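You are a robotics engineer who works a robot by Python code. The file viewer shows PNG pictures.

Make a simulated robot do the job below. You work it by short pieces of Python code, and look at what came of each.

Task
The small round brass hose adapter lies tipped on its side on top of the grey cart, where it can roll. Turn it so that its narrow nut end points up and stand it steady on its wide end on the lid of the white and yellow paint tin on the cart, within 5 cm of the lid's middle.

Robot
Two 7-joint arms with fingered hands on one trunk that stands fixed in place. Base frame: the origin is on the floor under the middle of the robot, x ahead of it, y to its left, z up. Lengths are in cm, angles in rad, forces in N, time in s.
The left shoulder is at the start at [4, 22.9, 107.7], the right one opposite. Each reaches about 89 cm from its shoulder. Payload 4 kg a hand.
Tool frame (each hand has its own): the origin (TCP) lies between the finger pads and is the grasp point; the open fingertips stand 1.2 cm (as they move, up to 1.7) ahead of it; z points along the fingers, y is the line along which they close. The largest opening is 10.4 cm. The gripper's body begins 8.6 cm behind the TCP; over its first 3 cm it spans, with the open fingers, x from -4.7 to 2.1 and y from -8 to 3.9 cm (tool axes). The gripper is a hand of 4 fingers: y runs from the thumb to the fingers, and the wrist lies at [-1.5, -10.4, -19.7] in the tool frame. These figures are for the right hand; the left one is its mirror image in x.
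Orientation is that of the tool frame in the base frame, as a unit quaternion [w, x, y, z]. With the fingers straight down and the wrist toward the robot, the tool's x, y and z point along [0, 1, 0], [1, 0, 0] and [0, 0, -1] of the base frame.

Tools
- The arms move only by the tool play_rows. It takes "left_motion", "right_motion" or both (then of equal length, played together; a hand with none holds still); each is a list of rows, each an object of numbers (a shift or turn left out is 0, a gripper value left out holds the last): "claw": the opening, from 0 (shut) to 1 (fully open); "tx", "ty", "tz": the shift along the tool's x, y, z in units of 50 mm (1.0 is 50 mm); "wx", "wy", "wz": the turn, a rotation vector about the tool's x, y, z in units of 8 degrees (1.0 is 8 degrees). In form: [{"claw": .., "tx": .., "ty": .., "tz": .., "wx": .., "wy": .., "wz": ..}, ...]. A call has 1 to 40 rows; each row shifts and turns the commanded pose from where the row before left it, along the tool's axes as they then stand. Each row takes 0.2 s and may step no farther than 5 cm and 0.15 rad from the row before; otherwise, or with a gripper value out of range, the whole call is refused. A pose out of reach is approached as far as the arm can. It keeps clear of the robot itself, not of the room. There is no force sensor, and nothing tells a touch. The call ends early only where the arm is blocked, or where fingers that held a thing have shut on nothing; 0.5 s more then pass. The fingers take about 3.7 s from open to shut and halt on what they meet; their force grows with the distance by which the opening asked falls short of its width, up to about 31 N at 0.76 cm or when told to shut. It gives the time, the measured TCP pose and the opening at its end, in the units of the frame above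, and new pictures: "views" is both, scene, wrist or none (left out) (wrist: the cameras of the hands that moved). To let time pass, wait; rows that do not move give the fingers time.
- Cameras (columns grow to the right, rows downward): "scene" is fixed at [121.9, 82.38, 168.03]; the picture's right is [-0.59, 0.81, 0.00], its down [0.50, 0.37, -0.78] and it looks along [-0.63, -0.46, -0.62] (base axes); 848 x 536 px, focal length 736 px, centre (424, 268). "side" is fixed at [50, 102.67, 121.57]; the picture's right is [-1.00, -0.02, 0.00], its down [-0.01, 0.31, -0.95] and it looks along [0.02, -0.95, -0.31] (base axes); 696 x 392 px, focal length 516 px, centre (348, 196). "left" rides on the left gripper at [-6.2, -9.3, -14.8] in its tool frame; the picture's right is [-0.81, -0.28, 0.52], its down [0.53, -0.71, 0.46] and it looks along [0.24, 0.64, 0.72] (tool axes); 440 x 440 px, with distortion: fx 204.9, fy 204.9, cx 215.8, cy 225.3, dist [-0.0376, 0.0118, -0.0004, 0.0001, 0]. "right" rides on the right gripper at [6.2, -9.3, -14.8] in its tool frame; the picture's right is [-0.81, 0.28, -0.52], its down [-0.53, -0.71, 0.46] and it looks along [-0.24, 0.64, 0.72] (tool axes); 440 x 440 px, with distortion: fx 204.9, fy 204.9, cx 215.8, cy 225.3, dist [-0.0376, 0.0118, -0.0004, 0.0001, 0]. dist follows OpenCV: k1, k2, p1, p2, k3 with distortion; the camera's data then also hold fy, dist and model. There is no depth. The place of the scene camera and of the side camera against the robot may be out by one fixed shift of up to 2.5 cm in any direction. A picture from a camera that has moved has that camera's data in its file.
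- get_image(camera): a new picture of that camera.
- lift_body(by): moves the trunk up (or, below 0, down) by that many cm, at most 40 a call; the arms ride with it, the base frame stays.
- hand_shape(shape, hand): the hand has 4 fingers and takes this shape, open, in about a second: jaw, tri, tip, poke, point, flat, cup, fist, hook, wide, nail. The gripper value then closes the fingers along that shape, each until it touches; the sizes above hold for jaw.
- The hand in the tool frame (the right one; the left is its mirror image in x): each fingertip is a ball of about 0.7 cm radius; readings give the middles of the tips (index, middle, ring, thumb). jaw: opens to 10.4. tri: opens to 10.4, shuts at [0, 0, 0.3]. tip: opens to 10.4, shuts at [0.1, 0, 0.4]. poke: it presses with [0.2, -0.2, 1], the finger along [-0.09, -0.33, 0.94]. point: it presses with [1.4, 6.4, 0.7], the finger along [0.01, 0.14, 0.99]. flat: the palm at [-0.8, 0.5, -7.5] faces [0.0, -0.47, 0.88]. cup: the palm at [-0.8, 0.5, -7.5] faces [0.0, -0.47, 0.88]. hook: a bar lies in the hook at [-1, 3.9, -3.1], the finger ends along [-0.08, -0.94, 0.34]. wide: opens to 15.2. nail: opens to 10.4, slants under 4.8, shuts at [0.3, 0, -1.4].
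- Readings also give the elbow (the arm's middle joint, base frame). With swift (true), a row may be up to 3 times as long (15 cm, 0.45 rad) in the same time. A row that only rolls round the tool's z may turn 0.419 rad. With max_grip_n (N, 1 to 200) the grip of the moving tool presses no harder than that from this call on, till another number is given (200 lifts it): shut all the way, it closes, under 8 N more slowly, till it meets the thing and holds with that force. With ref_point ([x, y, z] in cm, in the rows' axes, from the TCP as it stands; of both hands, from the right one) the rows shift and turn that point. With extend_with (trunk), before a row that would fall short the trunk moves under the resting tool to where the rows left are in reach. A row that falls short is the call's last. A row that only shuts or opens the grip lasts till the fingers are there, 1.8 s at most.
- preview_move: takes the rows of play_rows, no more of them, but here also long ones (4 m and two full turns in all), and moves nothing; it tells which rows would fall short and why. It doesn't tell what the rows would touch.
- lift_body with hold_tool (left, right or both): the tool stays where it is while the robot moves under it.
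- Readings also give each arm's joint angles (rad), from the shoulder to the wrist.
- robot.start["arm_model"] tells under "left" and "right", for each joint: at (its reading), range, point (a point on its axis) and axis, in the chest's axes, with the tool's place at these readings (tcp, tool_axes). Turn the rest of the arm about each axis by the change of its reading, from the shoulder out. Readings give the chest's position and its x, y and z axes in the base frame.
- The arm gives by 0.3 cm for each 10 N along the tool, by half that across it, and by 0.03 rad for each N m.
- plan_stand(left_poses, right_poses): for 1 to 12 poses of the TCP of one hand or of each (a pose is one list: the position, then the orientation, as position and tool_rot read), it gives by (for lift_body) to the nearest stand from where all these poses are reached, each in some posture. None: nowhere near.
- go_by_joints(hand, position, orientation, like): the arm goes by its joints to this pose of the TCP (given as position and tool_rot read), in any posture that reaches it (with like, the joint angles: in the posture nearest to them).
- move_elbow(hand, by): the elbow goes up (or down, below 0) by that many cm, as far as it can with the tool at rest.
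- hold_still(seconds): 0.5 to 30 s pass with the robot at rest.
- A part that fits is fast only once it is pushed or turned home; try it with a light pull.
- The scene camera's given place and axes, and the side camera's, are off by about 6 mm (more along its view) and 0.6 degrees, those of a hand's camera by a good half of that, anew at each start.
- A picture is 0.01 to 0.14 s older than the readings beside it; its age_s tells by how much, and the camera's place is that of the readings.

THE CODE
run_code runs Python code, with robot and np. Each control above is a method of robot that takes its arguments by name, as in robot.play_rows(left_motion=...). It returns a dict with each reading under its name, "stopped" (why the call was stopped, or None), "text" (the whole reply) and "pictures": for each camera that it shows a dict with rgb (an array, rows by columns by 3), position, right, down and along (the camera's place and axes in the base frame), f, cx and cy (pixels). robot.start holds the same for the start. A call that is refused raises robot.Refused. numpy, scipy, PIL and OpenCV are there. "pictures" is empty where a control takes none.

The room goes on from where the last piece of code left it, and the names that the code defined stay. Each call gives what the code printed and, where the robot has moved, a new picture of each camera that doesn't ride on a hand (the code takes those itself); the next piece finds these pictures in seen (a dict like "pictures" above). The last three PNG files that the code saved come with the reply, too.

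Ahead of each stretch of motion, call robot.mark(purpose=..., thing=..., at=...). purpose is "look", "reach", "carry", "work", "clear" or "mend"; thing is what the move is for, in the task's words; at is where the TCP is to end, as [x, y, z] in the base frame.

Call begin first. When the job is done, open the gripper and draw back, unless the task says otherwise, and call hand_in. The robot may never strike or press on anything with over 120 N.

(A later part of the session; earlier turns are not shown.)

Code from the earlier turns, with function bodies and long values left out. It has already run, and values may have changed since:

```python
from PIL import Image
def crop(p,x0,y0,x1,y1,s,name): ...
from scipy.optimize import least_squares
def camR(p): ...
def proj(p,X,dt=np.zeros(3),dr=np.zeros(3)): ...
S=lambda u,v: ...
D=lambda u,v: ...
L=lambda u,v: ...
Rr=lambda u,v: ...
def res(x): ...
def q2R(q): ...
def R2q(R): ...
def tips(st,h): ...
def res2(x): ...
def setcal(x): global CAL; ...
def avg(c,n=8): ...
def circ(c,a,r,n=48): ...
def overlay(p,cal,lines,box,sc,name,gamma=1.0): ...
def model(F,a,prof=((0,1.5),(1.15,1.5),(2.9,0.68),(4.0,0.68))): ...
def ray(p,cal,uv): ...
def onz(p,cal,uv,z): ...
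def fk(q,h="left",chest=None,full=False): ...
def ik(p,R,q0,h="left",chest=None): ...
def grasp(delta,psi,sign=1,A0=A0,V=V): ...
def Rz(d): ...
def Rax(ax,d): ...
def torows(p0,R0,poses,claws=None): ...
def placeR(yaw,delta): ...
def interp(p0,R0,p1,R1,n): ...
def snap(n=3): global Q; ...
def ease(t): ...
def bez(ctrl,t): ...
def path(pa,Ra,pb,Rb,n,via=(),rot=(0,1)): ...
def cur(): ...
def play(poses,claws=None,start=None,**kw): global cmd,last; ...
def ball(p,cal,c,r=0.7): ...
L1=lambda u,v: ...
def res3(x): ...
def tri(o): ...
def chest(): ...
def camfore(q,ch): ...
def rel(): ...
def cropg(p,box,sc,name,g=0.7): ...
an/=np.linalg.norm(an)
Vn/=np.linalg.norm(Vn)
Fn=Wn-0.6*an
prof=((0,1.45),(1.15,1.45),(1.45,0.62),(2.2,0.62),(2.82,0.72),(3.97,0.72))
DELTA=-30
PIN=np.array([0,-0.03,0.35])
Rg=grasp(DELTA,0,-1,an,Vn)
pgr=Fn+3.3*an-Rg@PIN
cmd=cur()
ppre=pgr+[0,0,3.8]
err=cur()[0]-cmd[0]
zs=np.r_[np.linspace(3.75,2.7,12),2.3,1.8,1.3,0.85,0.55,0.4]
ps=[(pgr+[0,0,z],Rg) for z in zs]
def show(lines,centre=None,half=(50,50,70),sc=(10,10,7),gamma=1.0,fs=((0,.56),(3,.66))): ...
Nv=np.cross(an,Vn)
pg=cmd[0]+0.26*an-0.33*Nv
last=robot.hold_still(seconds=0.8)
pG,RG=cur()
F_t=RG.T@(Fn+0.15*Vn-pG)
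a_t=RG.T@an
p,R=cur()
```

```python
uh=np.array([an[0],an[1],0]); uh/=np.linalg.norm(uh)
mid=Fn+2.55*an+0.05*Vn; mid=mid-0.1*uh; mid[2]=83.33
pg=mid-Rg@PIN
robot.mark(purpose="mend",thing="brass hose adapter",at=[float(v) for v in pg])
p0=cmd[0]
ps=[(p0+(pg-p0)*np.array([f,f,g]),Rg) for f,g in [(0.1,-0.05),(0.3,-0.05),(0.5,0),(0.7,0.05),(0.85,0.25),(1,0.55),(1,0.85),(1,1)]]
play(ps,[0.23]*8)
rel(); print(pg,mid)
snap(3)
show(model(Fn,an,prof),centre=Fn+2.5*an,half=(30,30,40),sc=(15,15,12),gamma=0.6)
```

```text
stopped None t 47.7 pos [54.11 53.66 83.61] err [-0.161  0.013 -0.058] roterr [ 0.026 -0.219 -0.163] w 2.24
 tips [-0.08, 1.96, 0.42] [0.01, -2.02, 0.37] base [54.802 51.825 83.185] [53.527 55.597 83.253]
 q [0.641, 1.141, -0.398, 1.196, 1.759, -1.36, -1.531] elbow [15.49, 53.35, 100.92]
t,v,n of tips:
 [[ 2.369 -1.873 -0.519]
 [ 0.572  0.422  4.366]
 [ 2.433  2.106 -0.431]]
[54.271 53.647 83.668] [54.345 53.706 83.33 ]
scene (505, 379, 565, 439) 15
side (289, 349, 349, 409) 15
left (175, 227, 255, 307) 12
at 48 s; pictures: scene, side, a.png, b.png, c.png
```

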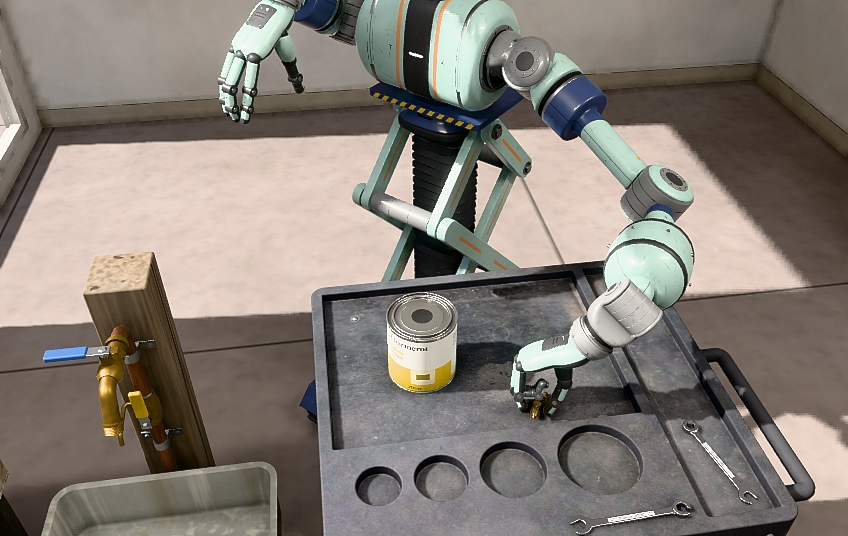

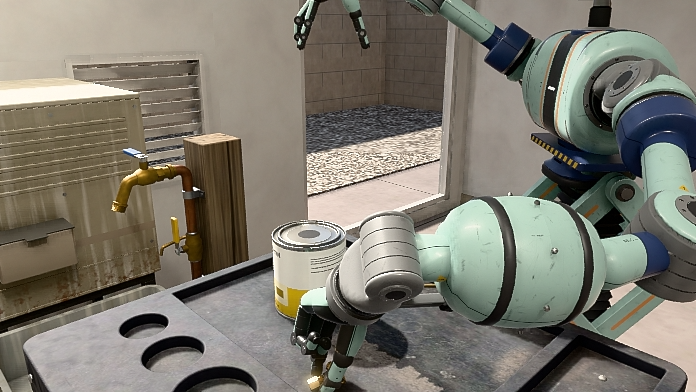

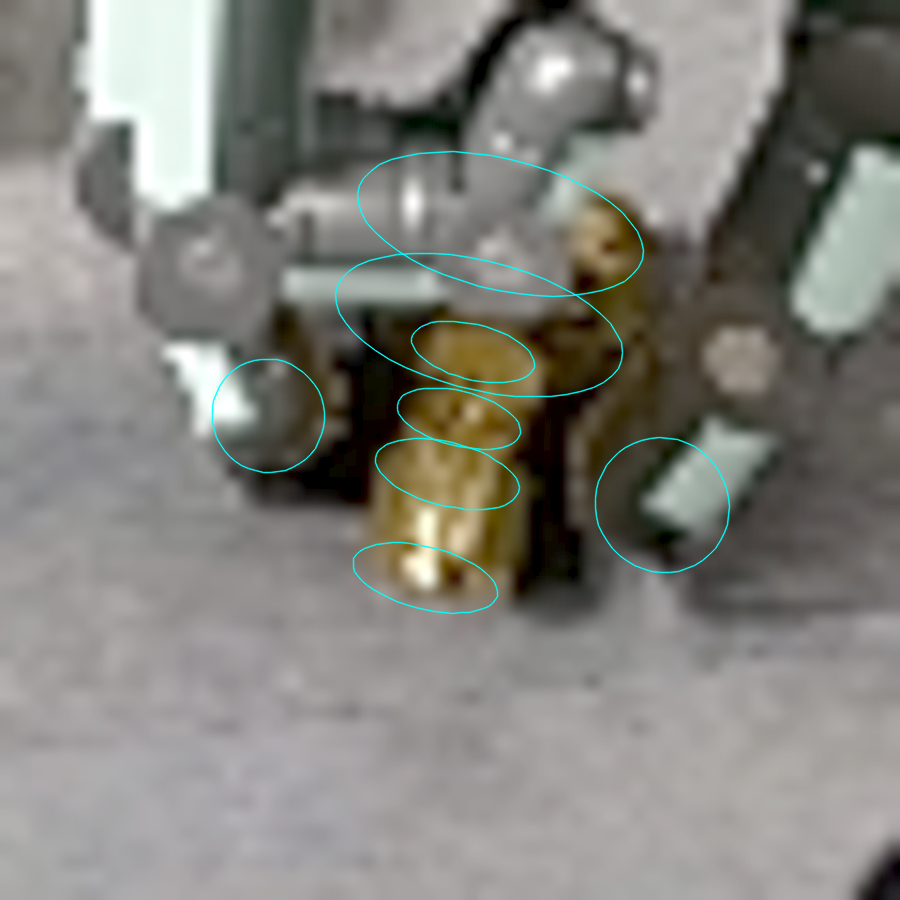

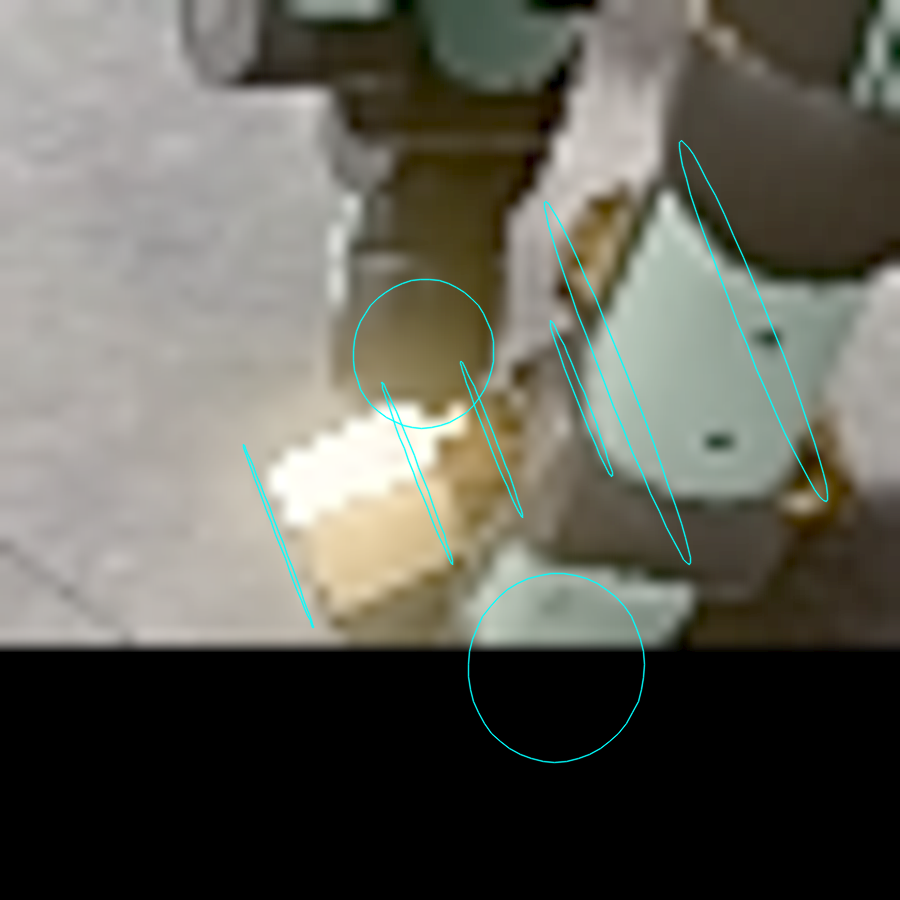

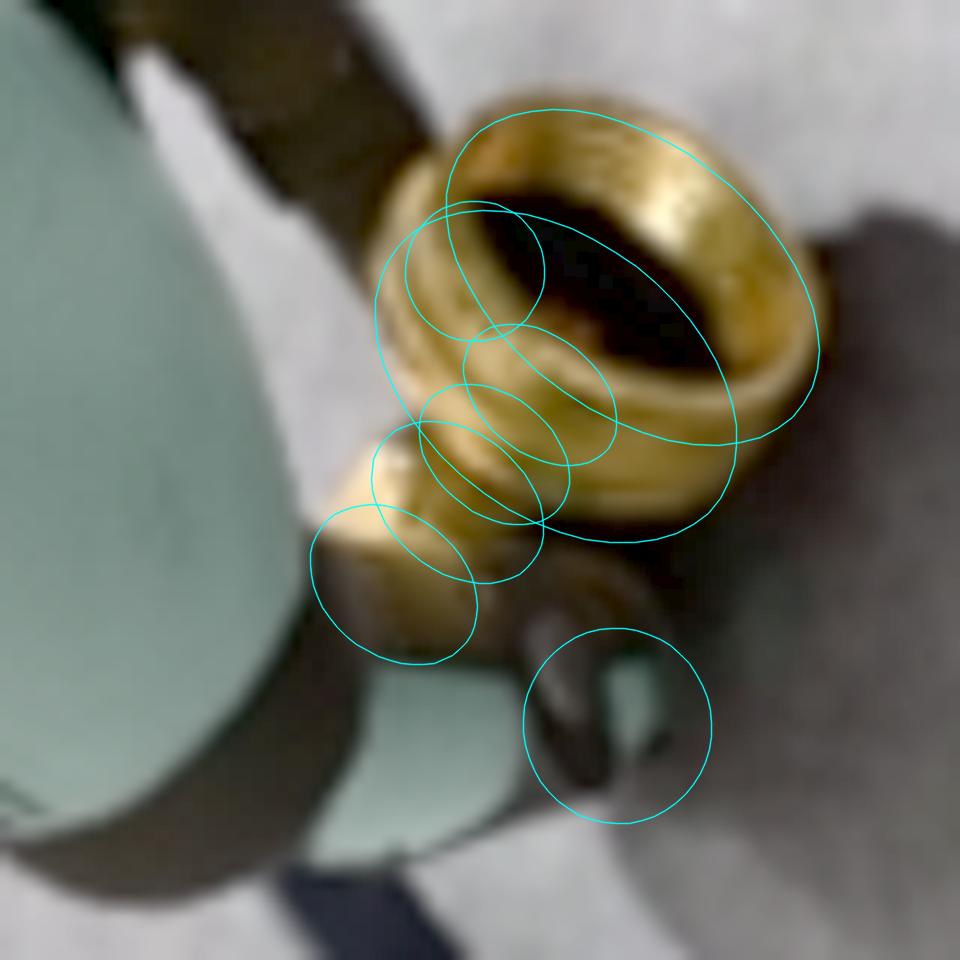

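```python
Fn=Fn-0.12*uh+0.18*Vn
robot.mark(purpose="work",thing="brass hose adapter",at=[float(v) for v in pg])
play([(cmd[0]+0.08*Vn,Rg)]*4,[0.2,0,0,0],max_grip_n=2)
rel(); print(last["left_fingertips"])
snap(1)
show(model(Fn,an,prof),centre=Fn+2.5*an,half=(30,30,40),sc=(15,15,12),gamma=0.6)
```

```text
stopped None t 49.2 pos [54.21 53.76 83.6 ] err [-0.034  0.038 -0.068] roterr [ 0.026 -0.219 -0.163] w 0.53
 tips [-0.13, 1.22, 0.51] [0.02, -1.07, 0.23] base [54.628 52.614 83.075] [53.923 54.794 83.382]
 q [0.644, 1.14, -0.398, 1.189, 1.759, -1.363, -1.534] elbow [15.49, 53.35, 100.92]
t,v,n of tips:
 [[ 2.615 -1.253 -0.567]
 [ 0.627  0.383  4.683]
 [ 2.611  1.037 -0.25 ]]
[[-0.13, 1.22, 0.51], [0.79, -0.41, -5.03], [2.5, -0.73, -5.91], [0.02, -1.07, 0.23]]
scene (507, 378, 567, 438) 15
side (291, 350, 351, 410) 15
left (178, 227, 258, 307) 12
at 49 s; pictures: scene, side, a.png, b.png, c.png
```

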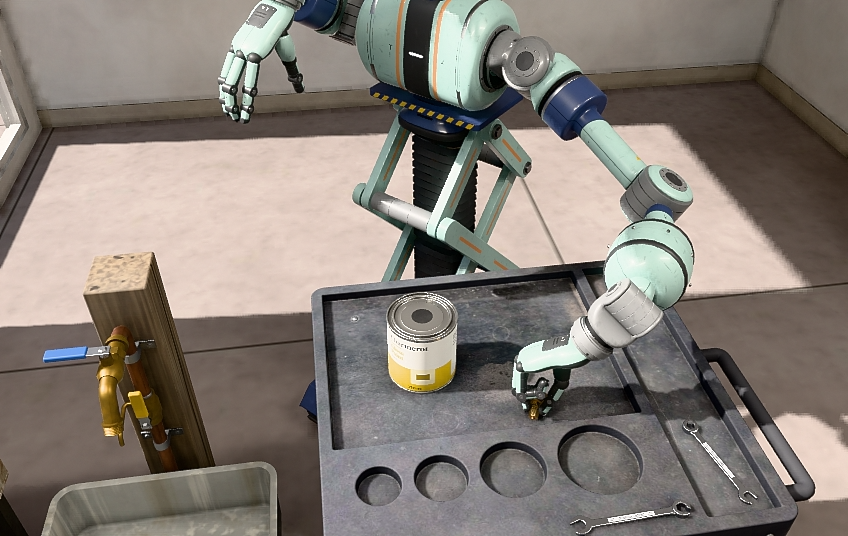

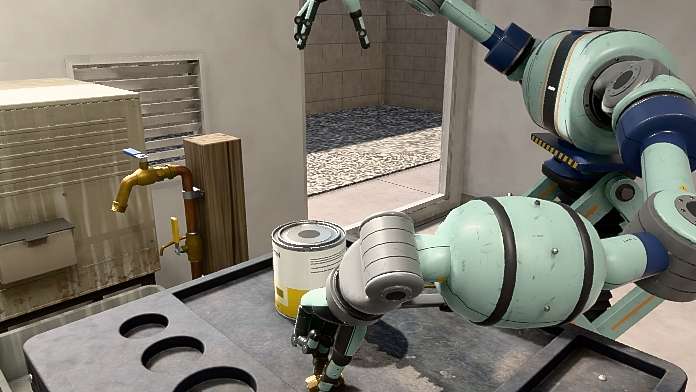

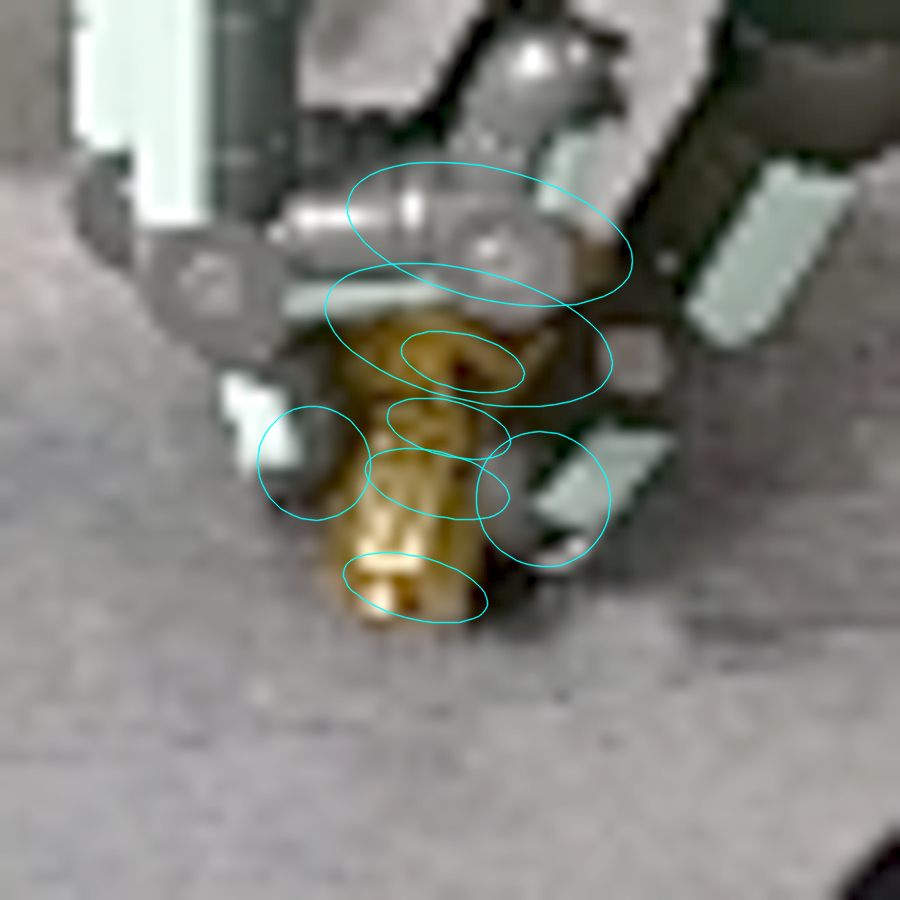

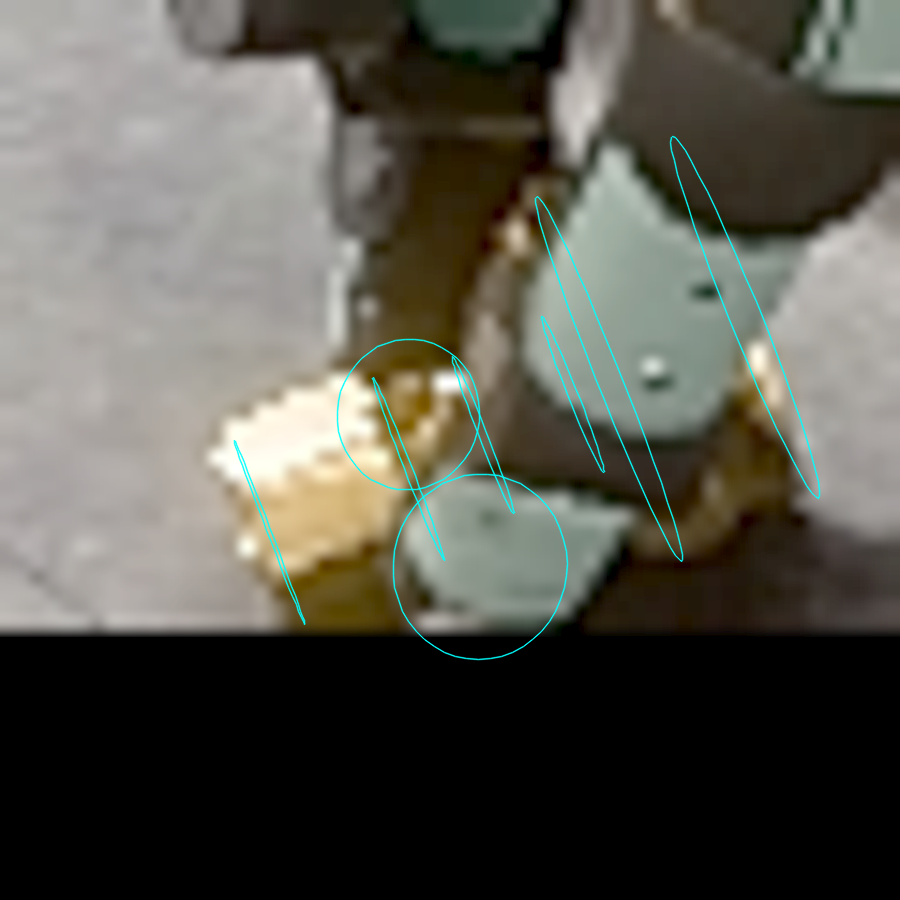

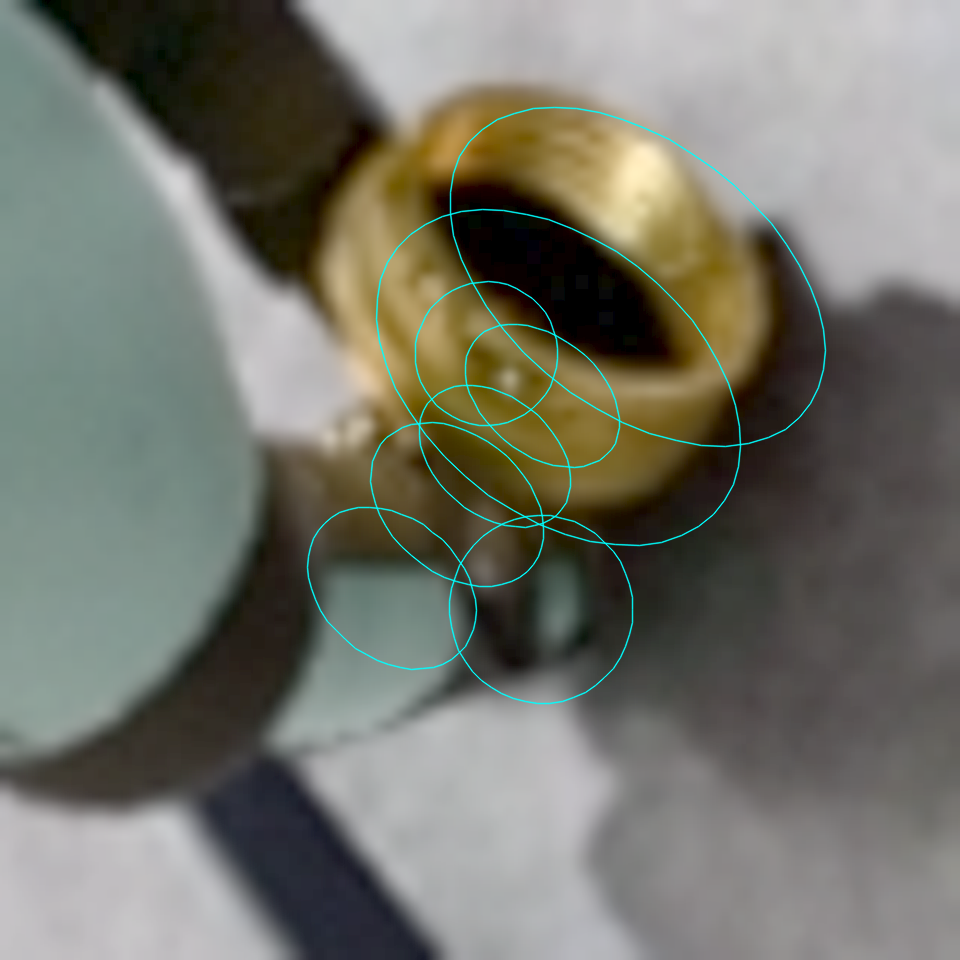

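```python
Qo=Q
last=robot.hold_still(seconds=1.0); print(last["clock"],last["left_width"],last["left_fingertips"]); rel()
snap(1)
show(model(Fn,an,prof),centre=Fn+2.5*an,half=(30,30,40),sc=(15,15,12),gamma=0.6)
```

```text
50.2 0.52 [[-0.13, 1.22, 0.51], [0.79, -0.41, -5.03], [2.5, -0.73, -5.91], [0.02, -1.07, 0.23]]
t,v,n of tips:
 [[ 2.618 -1.244 -0.566]
 [ 0.63   0.392  4.684]
 [ 2.614  1.046 -0.249]]
scene (507, 378, 567, 438) 15
side (291, 350, 351, 410) 15
left (178, 227, 258, 307) 12
at 50 s; pictures: scene, side, a.png, b.png, c.png
```

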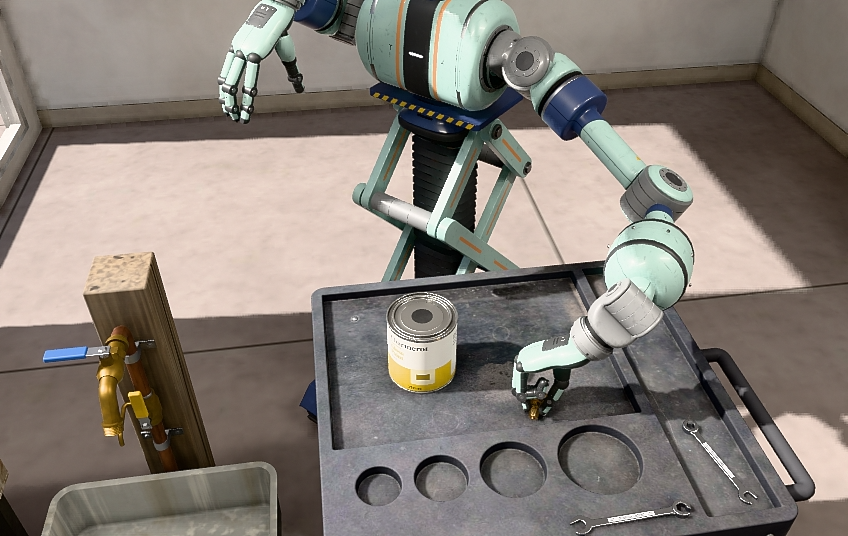

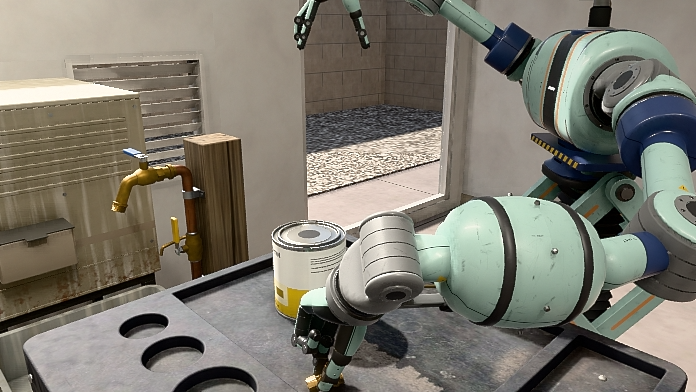

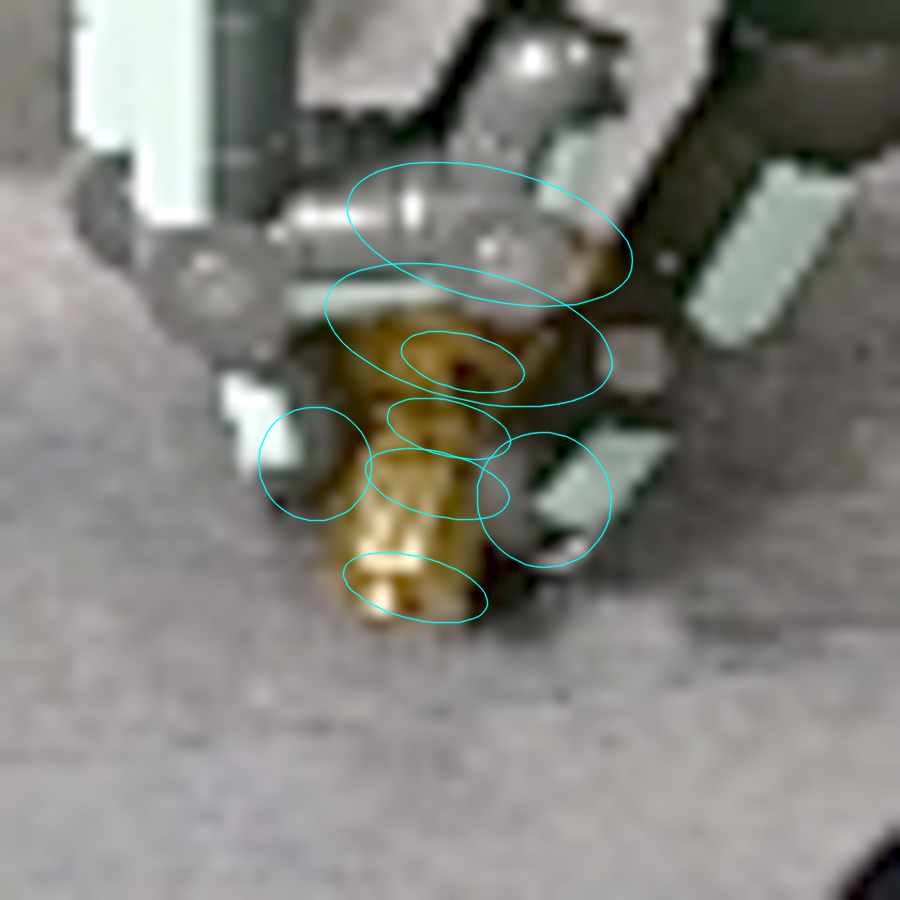

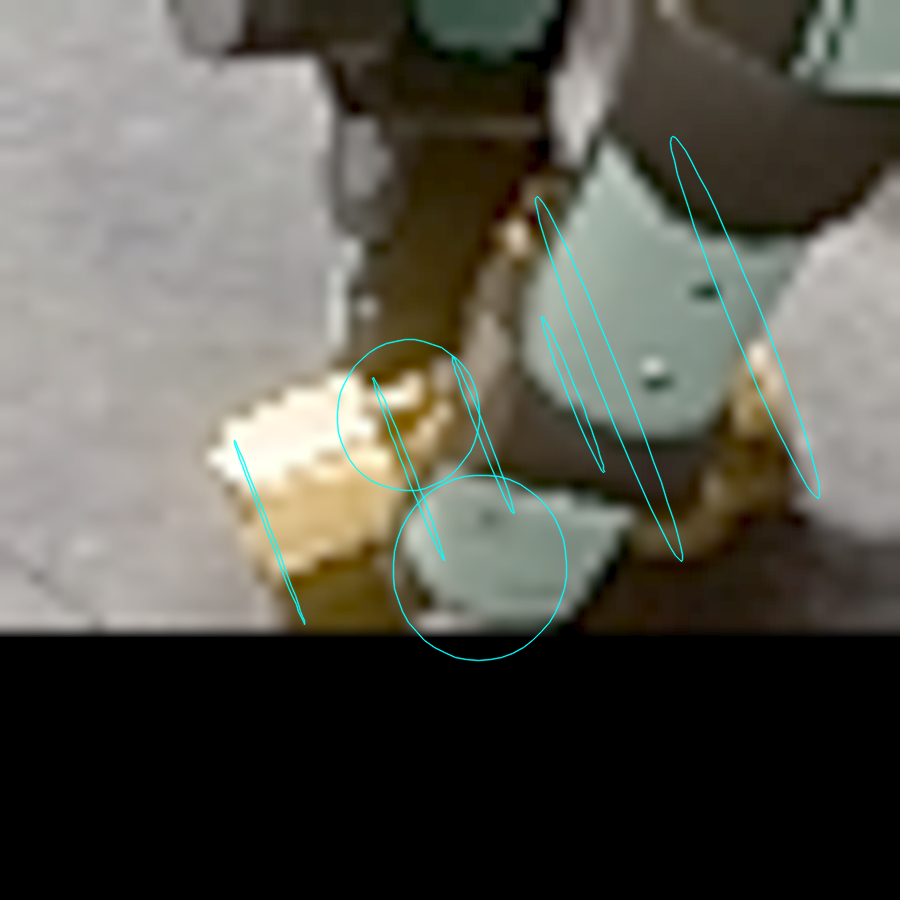

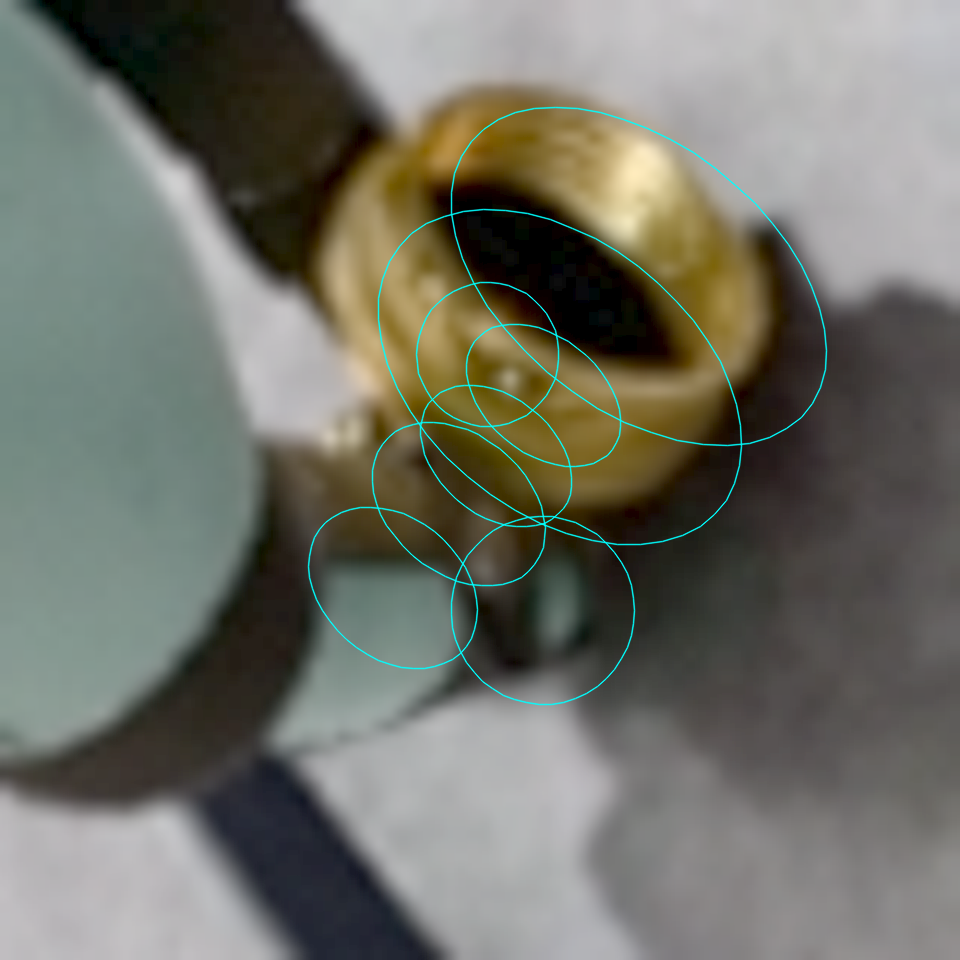

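```python
Q4=Q; last4=last
play(path(*cmd,cmd[0]+[0,0,1.0]-0.2*uh,Rg,4)); print(last["left_fingertips"]); rel()
snap(1)
show(model(Fn,an,prof[:2]),centre=Fn+2.5*an+[0,0,1],half=(30,30,40),sc=(15,15,12),gamma=0.6)
```

```text
stopped None t 51.5 pos [54.02 53.69 84.73] err [-0.036  0.036  0.062] roterr [ 0.026 -0.219 -0.163] w 0.52
 tips [-0.13, 1.22, 0.51] [0.02, -1.07, 0.23] base [54.438 52.544 84.205] [53.733 54.724 84.512]
 q [0.646, 1.154, -0.391, 1.211, 1.763, -1.372, -1.513] elbow [15.43, 53.85, 101.33]
[[-0.13, 1.22, 0.51], [0.79, -0.41, -5.03], [2.5, -0.73, -5.91], [0.02, -1.07, 0.23]]
t,v,n of tips:
 [[ 2.124 -1.255  0.47 ]
 [ 0.136  0.382  5.721]
 [ 2.119  1.035  0.788]]
scene (507, 374, 567, 434) 15
side (291, 343, 351, 403) 15
left (176, 229, 256, 309) 12
at 51 s; pictures: scene, side, a.png, b.png, c.png
```

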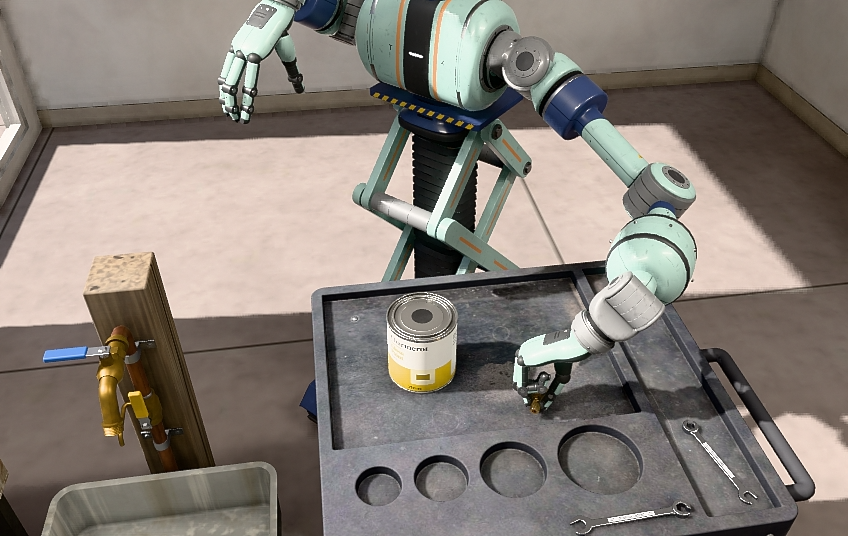

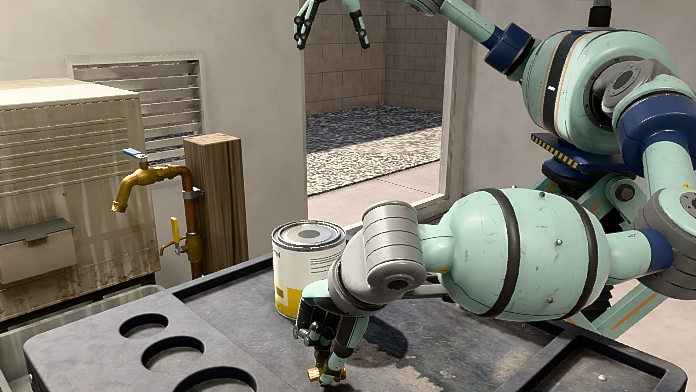

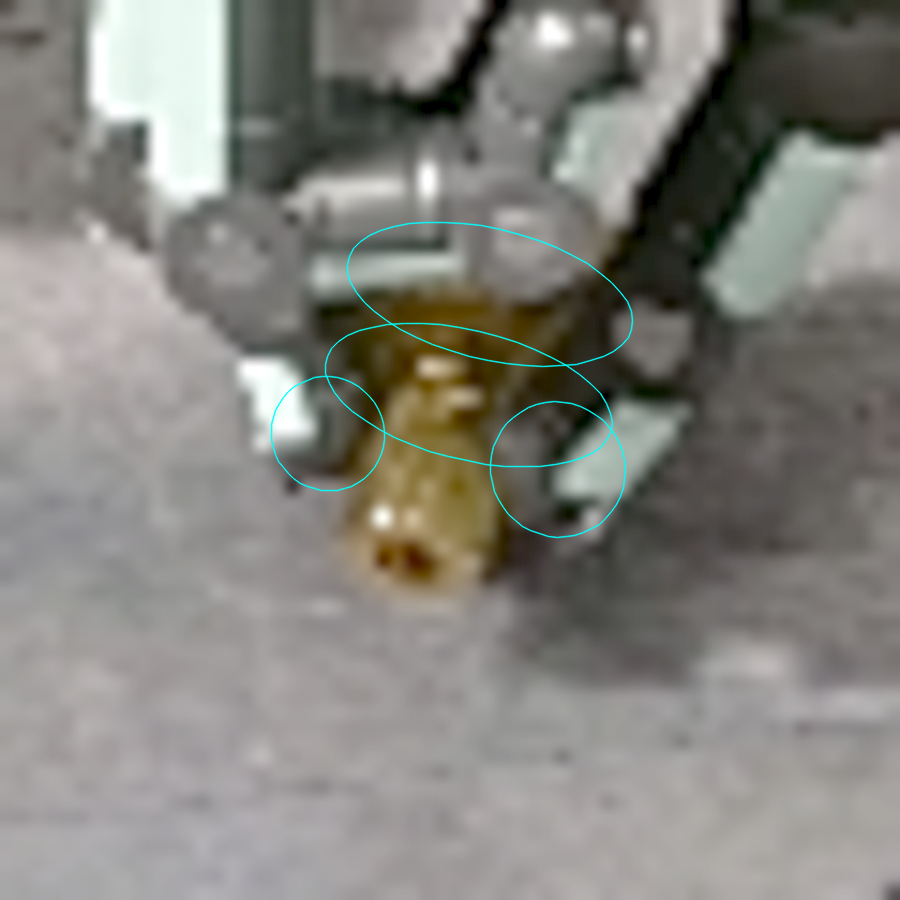

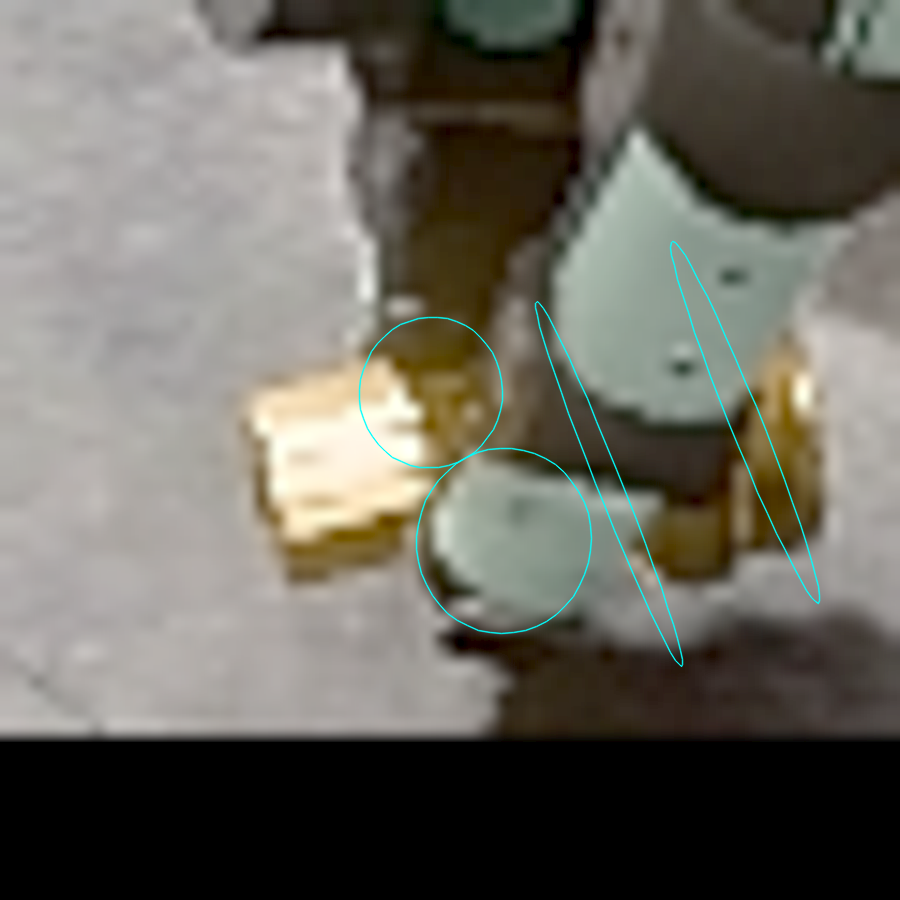

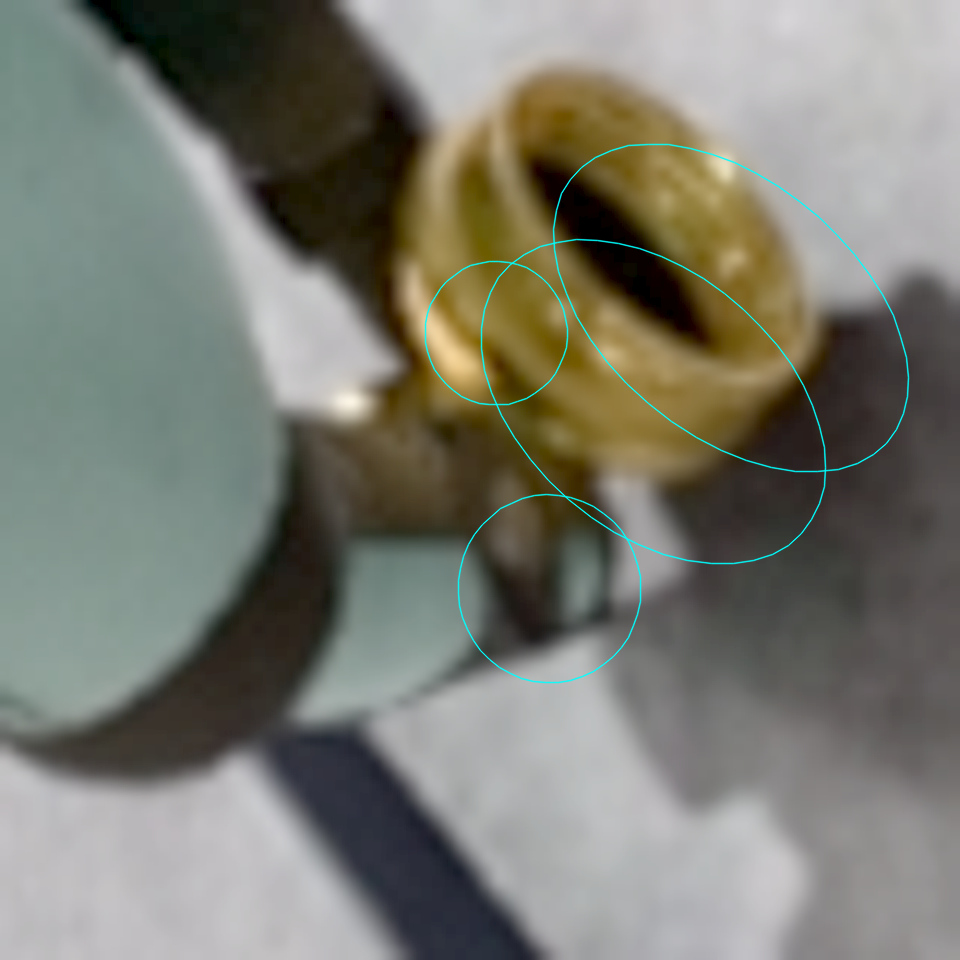

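```python
Q5=Q
last=robot.hold_still(seconds=1.0); print(last["clock"],last["left_width"],last["left_fingertips"])
snap(2)
def strip(Qs,c,box,sc,name,g=0.6):
    ims=[np.array(Image.fromarray(q[c]["rgb"]).crop(box).resize(((box[2]-box[0])*sc,(box[3]-box[1])*sc),Image.BICUBIC)) for q in Qs]
    Image.fromarray((255*(np.hstack(ims)/255.)**g).astype(np.uint8)).save(name)
strip([Q4,Q5,Q],"left",(195,225,255,290),10,"a.png")
strip([Q4,Q5,Q],"side",(300,345,355,392),11,"b.png")
strip([Q4,Q5,Q],"scene",(515,380,560,425),13,"c.png")
```

```text
52.5 0.52 [[-0.13, 1.22, 0.51], [0.79, -0.41, -5.03], [2.5, -0.73, -5.91], [0.02, -1.07, 0.23]]
at 52 s; pictures: scene, side, a.png, b.png, c.png
```

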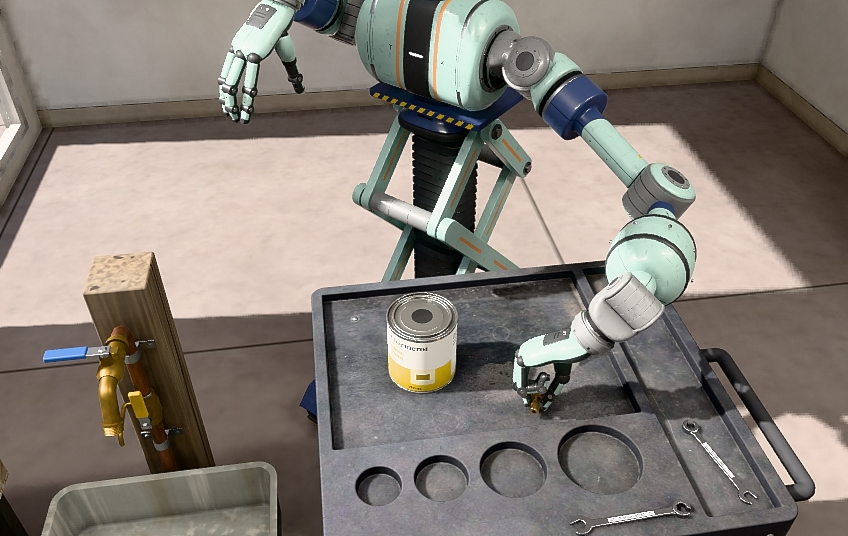

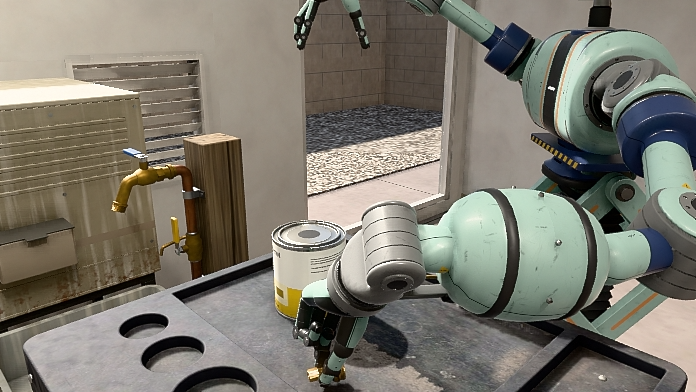

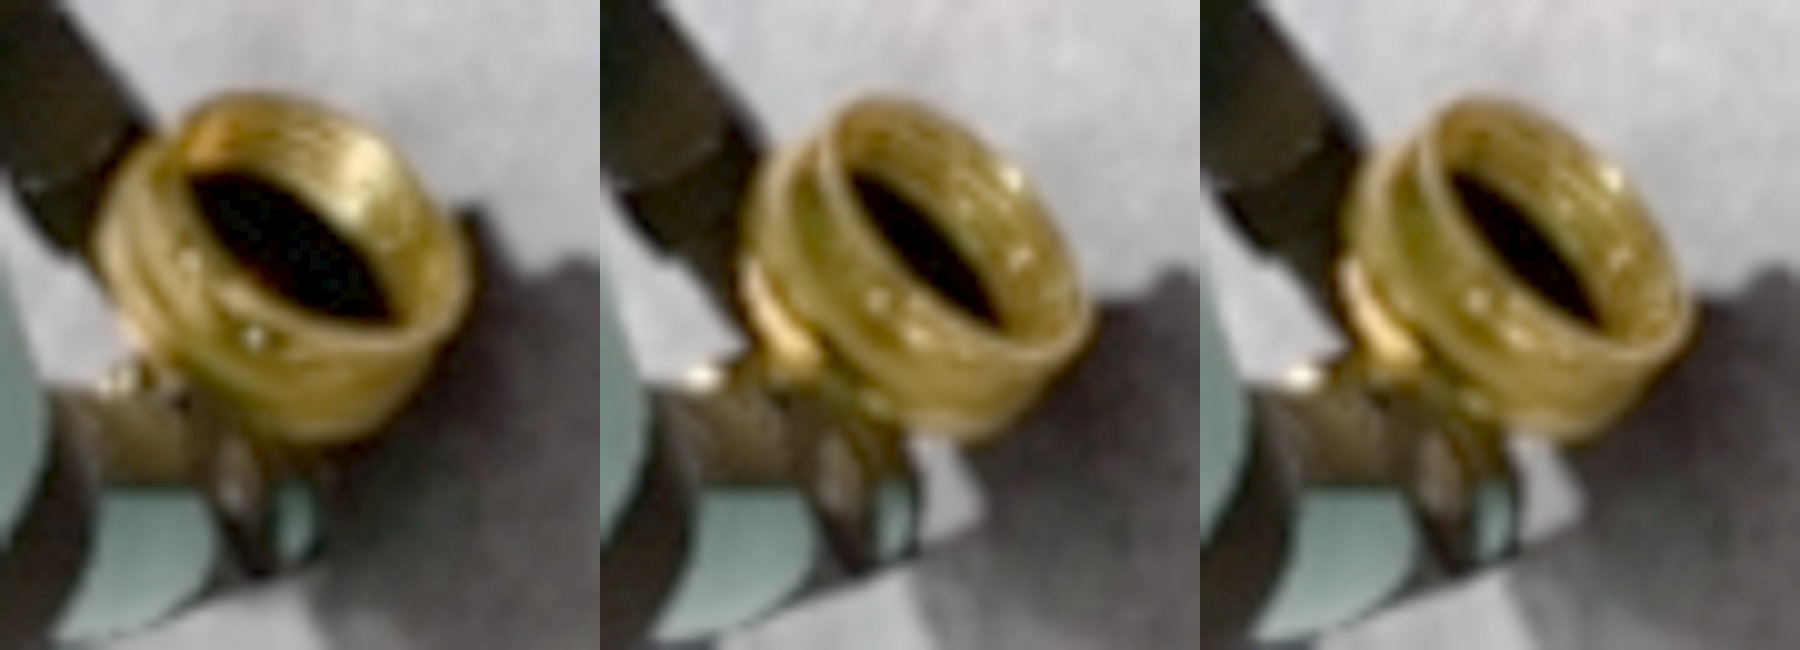

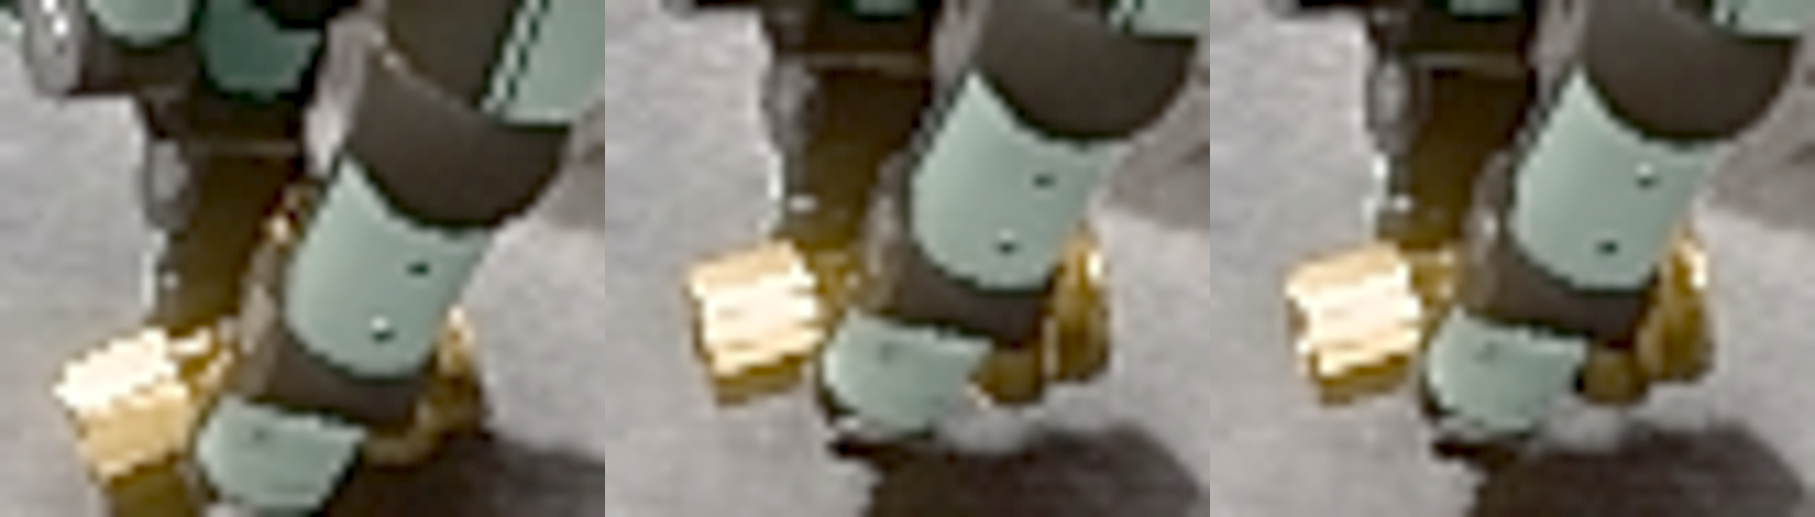

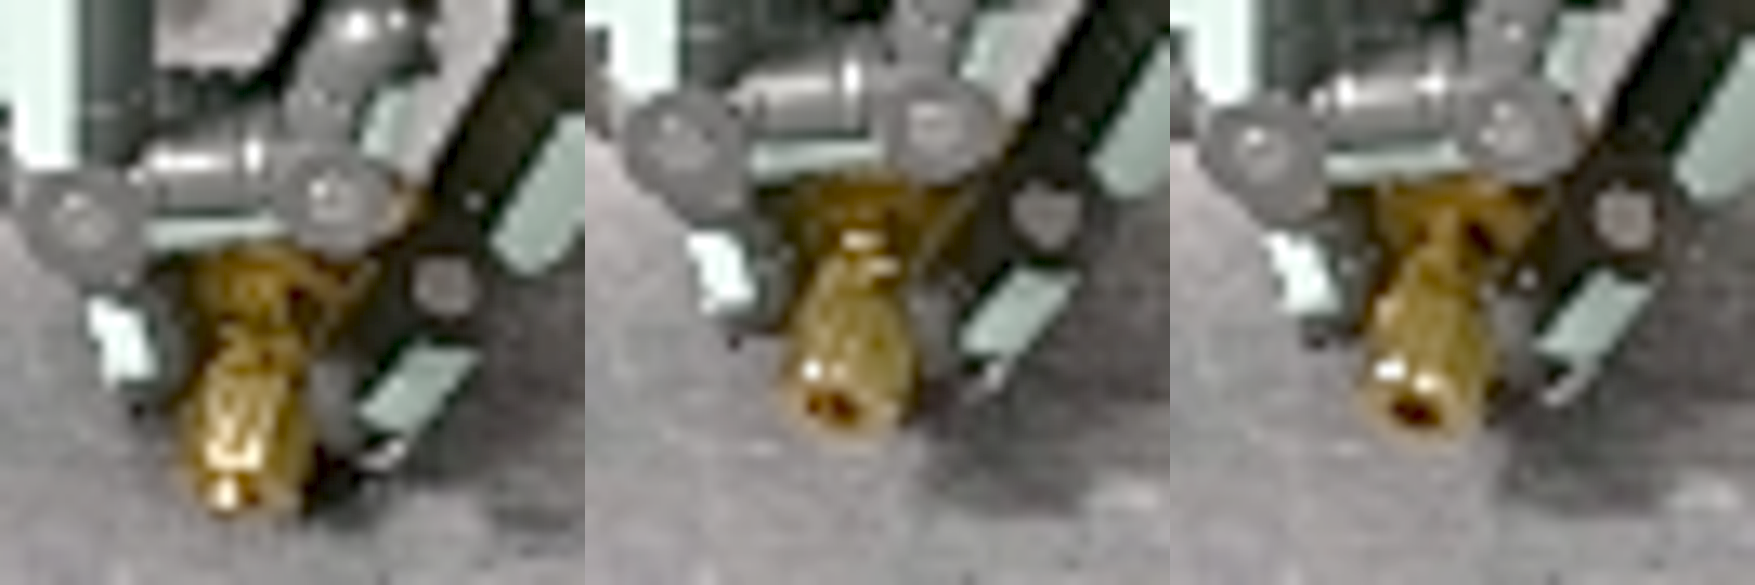

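```python
def fitpose(rim,pts,F0,a0,rr=1.36,off0=(-1.8,-1.3)):
    def unpack(x):
        a=a0+x[3]*e1+x[4]*e2; return x[:3],a/np.linalg.norm(a)
    e1=np.cross(a0,[.3,.2,1]); e1/=np.linalg.norm(e1); e2=np.cross(a0,e1)
    def f(x):
        F,a=unpack(x); r=[]
        if rim is not None:
            uv=proj(Q["left"],circ(F,a,x[7],720),*CAL["left"])+x[5:7]
            cnt=uv.astype(np.float64)
            for p in rim:
                i=np.argmin(np.linalg.norm(cnt[:-1]-p,axis=1)); t=cnt[i+1]-cnt[i]; t/=np.linalg.norm(t); d=p-cnt[i]; r.append((t[0]*d[1]-t[1]*d[0])/0.4)
        for c,t,p in pts: r+=list((proj(Q[c],F+t*a,*CAL[c])[0]+(x[5:7] if c=="left" else 0)-p)/0.6)
        r+=list((x[5:7]-off0)/1.0)+[(x[7]-rr)/0.05]
        return np.array(r)
    s=least_squares(f,np.r_[F0,0,0,off0,rr],diff_step=1e-5); print(s.cost,s.x[5:],s.fun); return unpack(s.x)
rim=np.array([(280,97),(235,130),(228,170),(260,245),(330,310),(400,352),(445,358),(483,330),(485,290),(455,215),(400,150),(340,112)])/10+[195,225]
pts=[("scene",3.97,np.array([240,405])/13+[515,380]),("side",3.97,np.array([90,340])/11+[300,345]),("side",2.85,np.array([200,310])/11+[300,345])]
Fh,ah=fitpose(rim,pts,Fn+[0,0,0.6],uh)
p,R=cur(); F_t=R.T@(Fh-p); a_t=R.T@ah
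print(Fh,ah,"tool",F_t,a_t,"delta",-np.degrees(np.arcsin(a_t[2])))
tt=np.array(last["left_fingertips"])[[0,3]]-F_t; print("t",tt@a_t,"perp",tt-np.outer(tt@a_t,a_t))
show(model(Fh,ah,prof),half=(30,30,40),sc=(15,15,12),gamma=0.6)
```

```text
2.361184156814208 [-2.254 -1.635  1.359] [-0.31   0.636 -0.515 -0.66   0.963  0.03  -0.364 -0.136  0.522  0.27  -0.31  -0.103  0.082  0.782  0.616 -0.218 -0.511 -0.603 -0.454 -0.335 -0.014]
[51.91  52.665 84.844] [ 0.934  0.337 -0.12 ] tool [-2.233  0.236 -0.738] [ 0.928 -0.002  0.373] delta -21.908814907405645
t [2.414 2.454] perp [[-0.137  0.989  0.347]
 [-0.024 -1.301  0.052]]
scene (506, 374, 566, 434) 15
side (292, 344, 352, 404) 15
left (180, 227, 260, 307) 12
at 52 s; pictures: a.png, b.png, c.png
```

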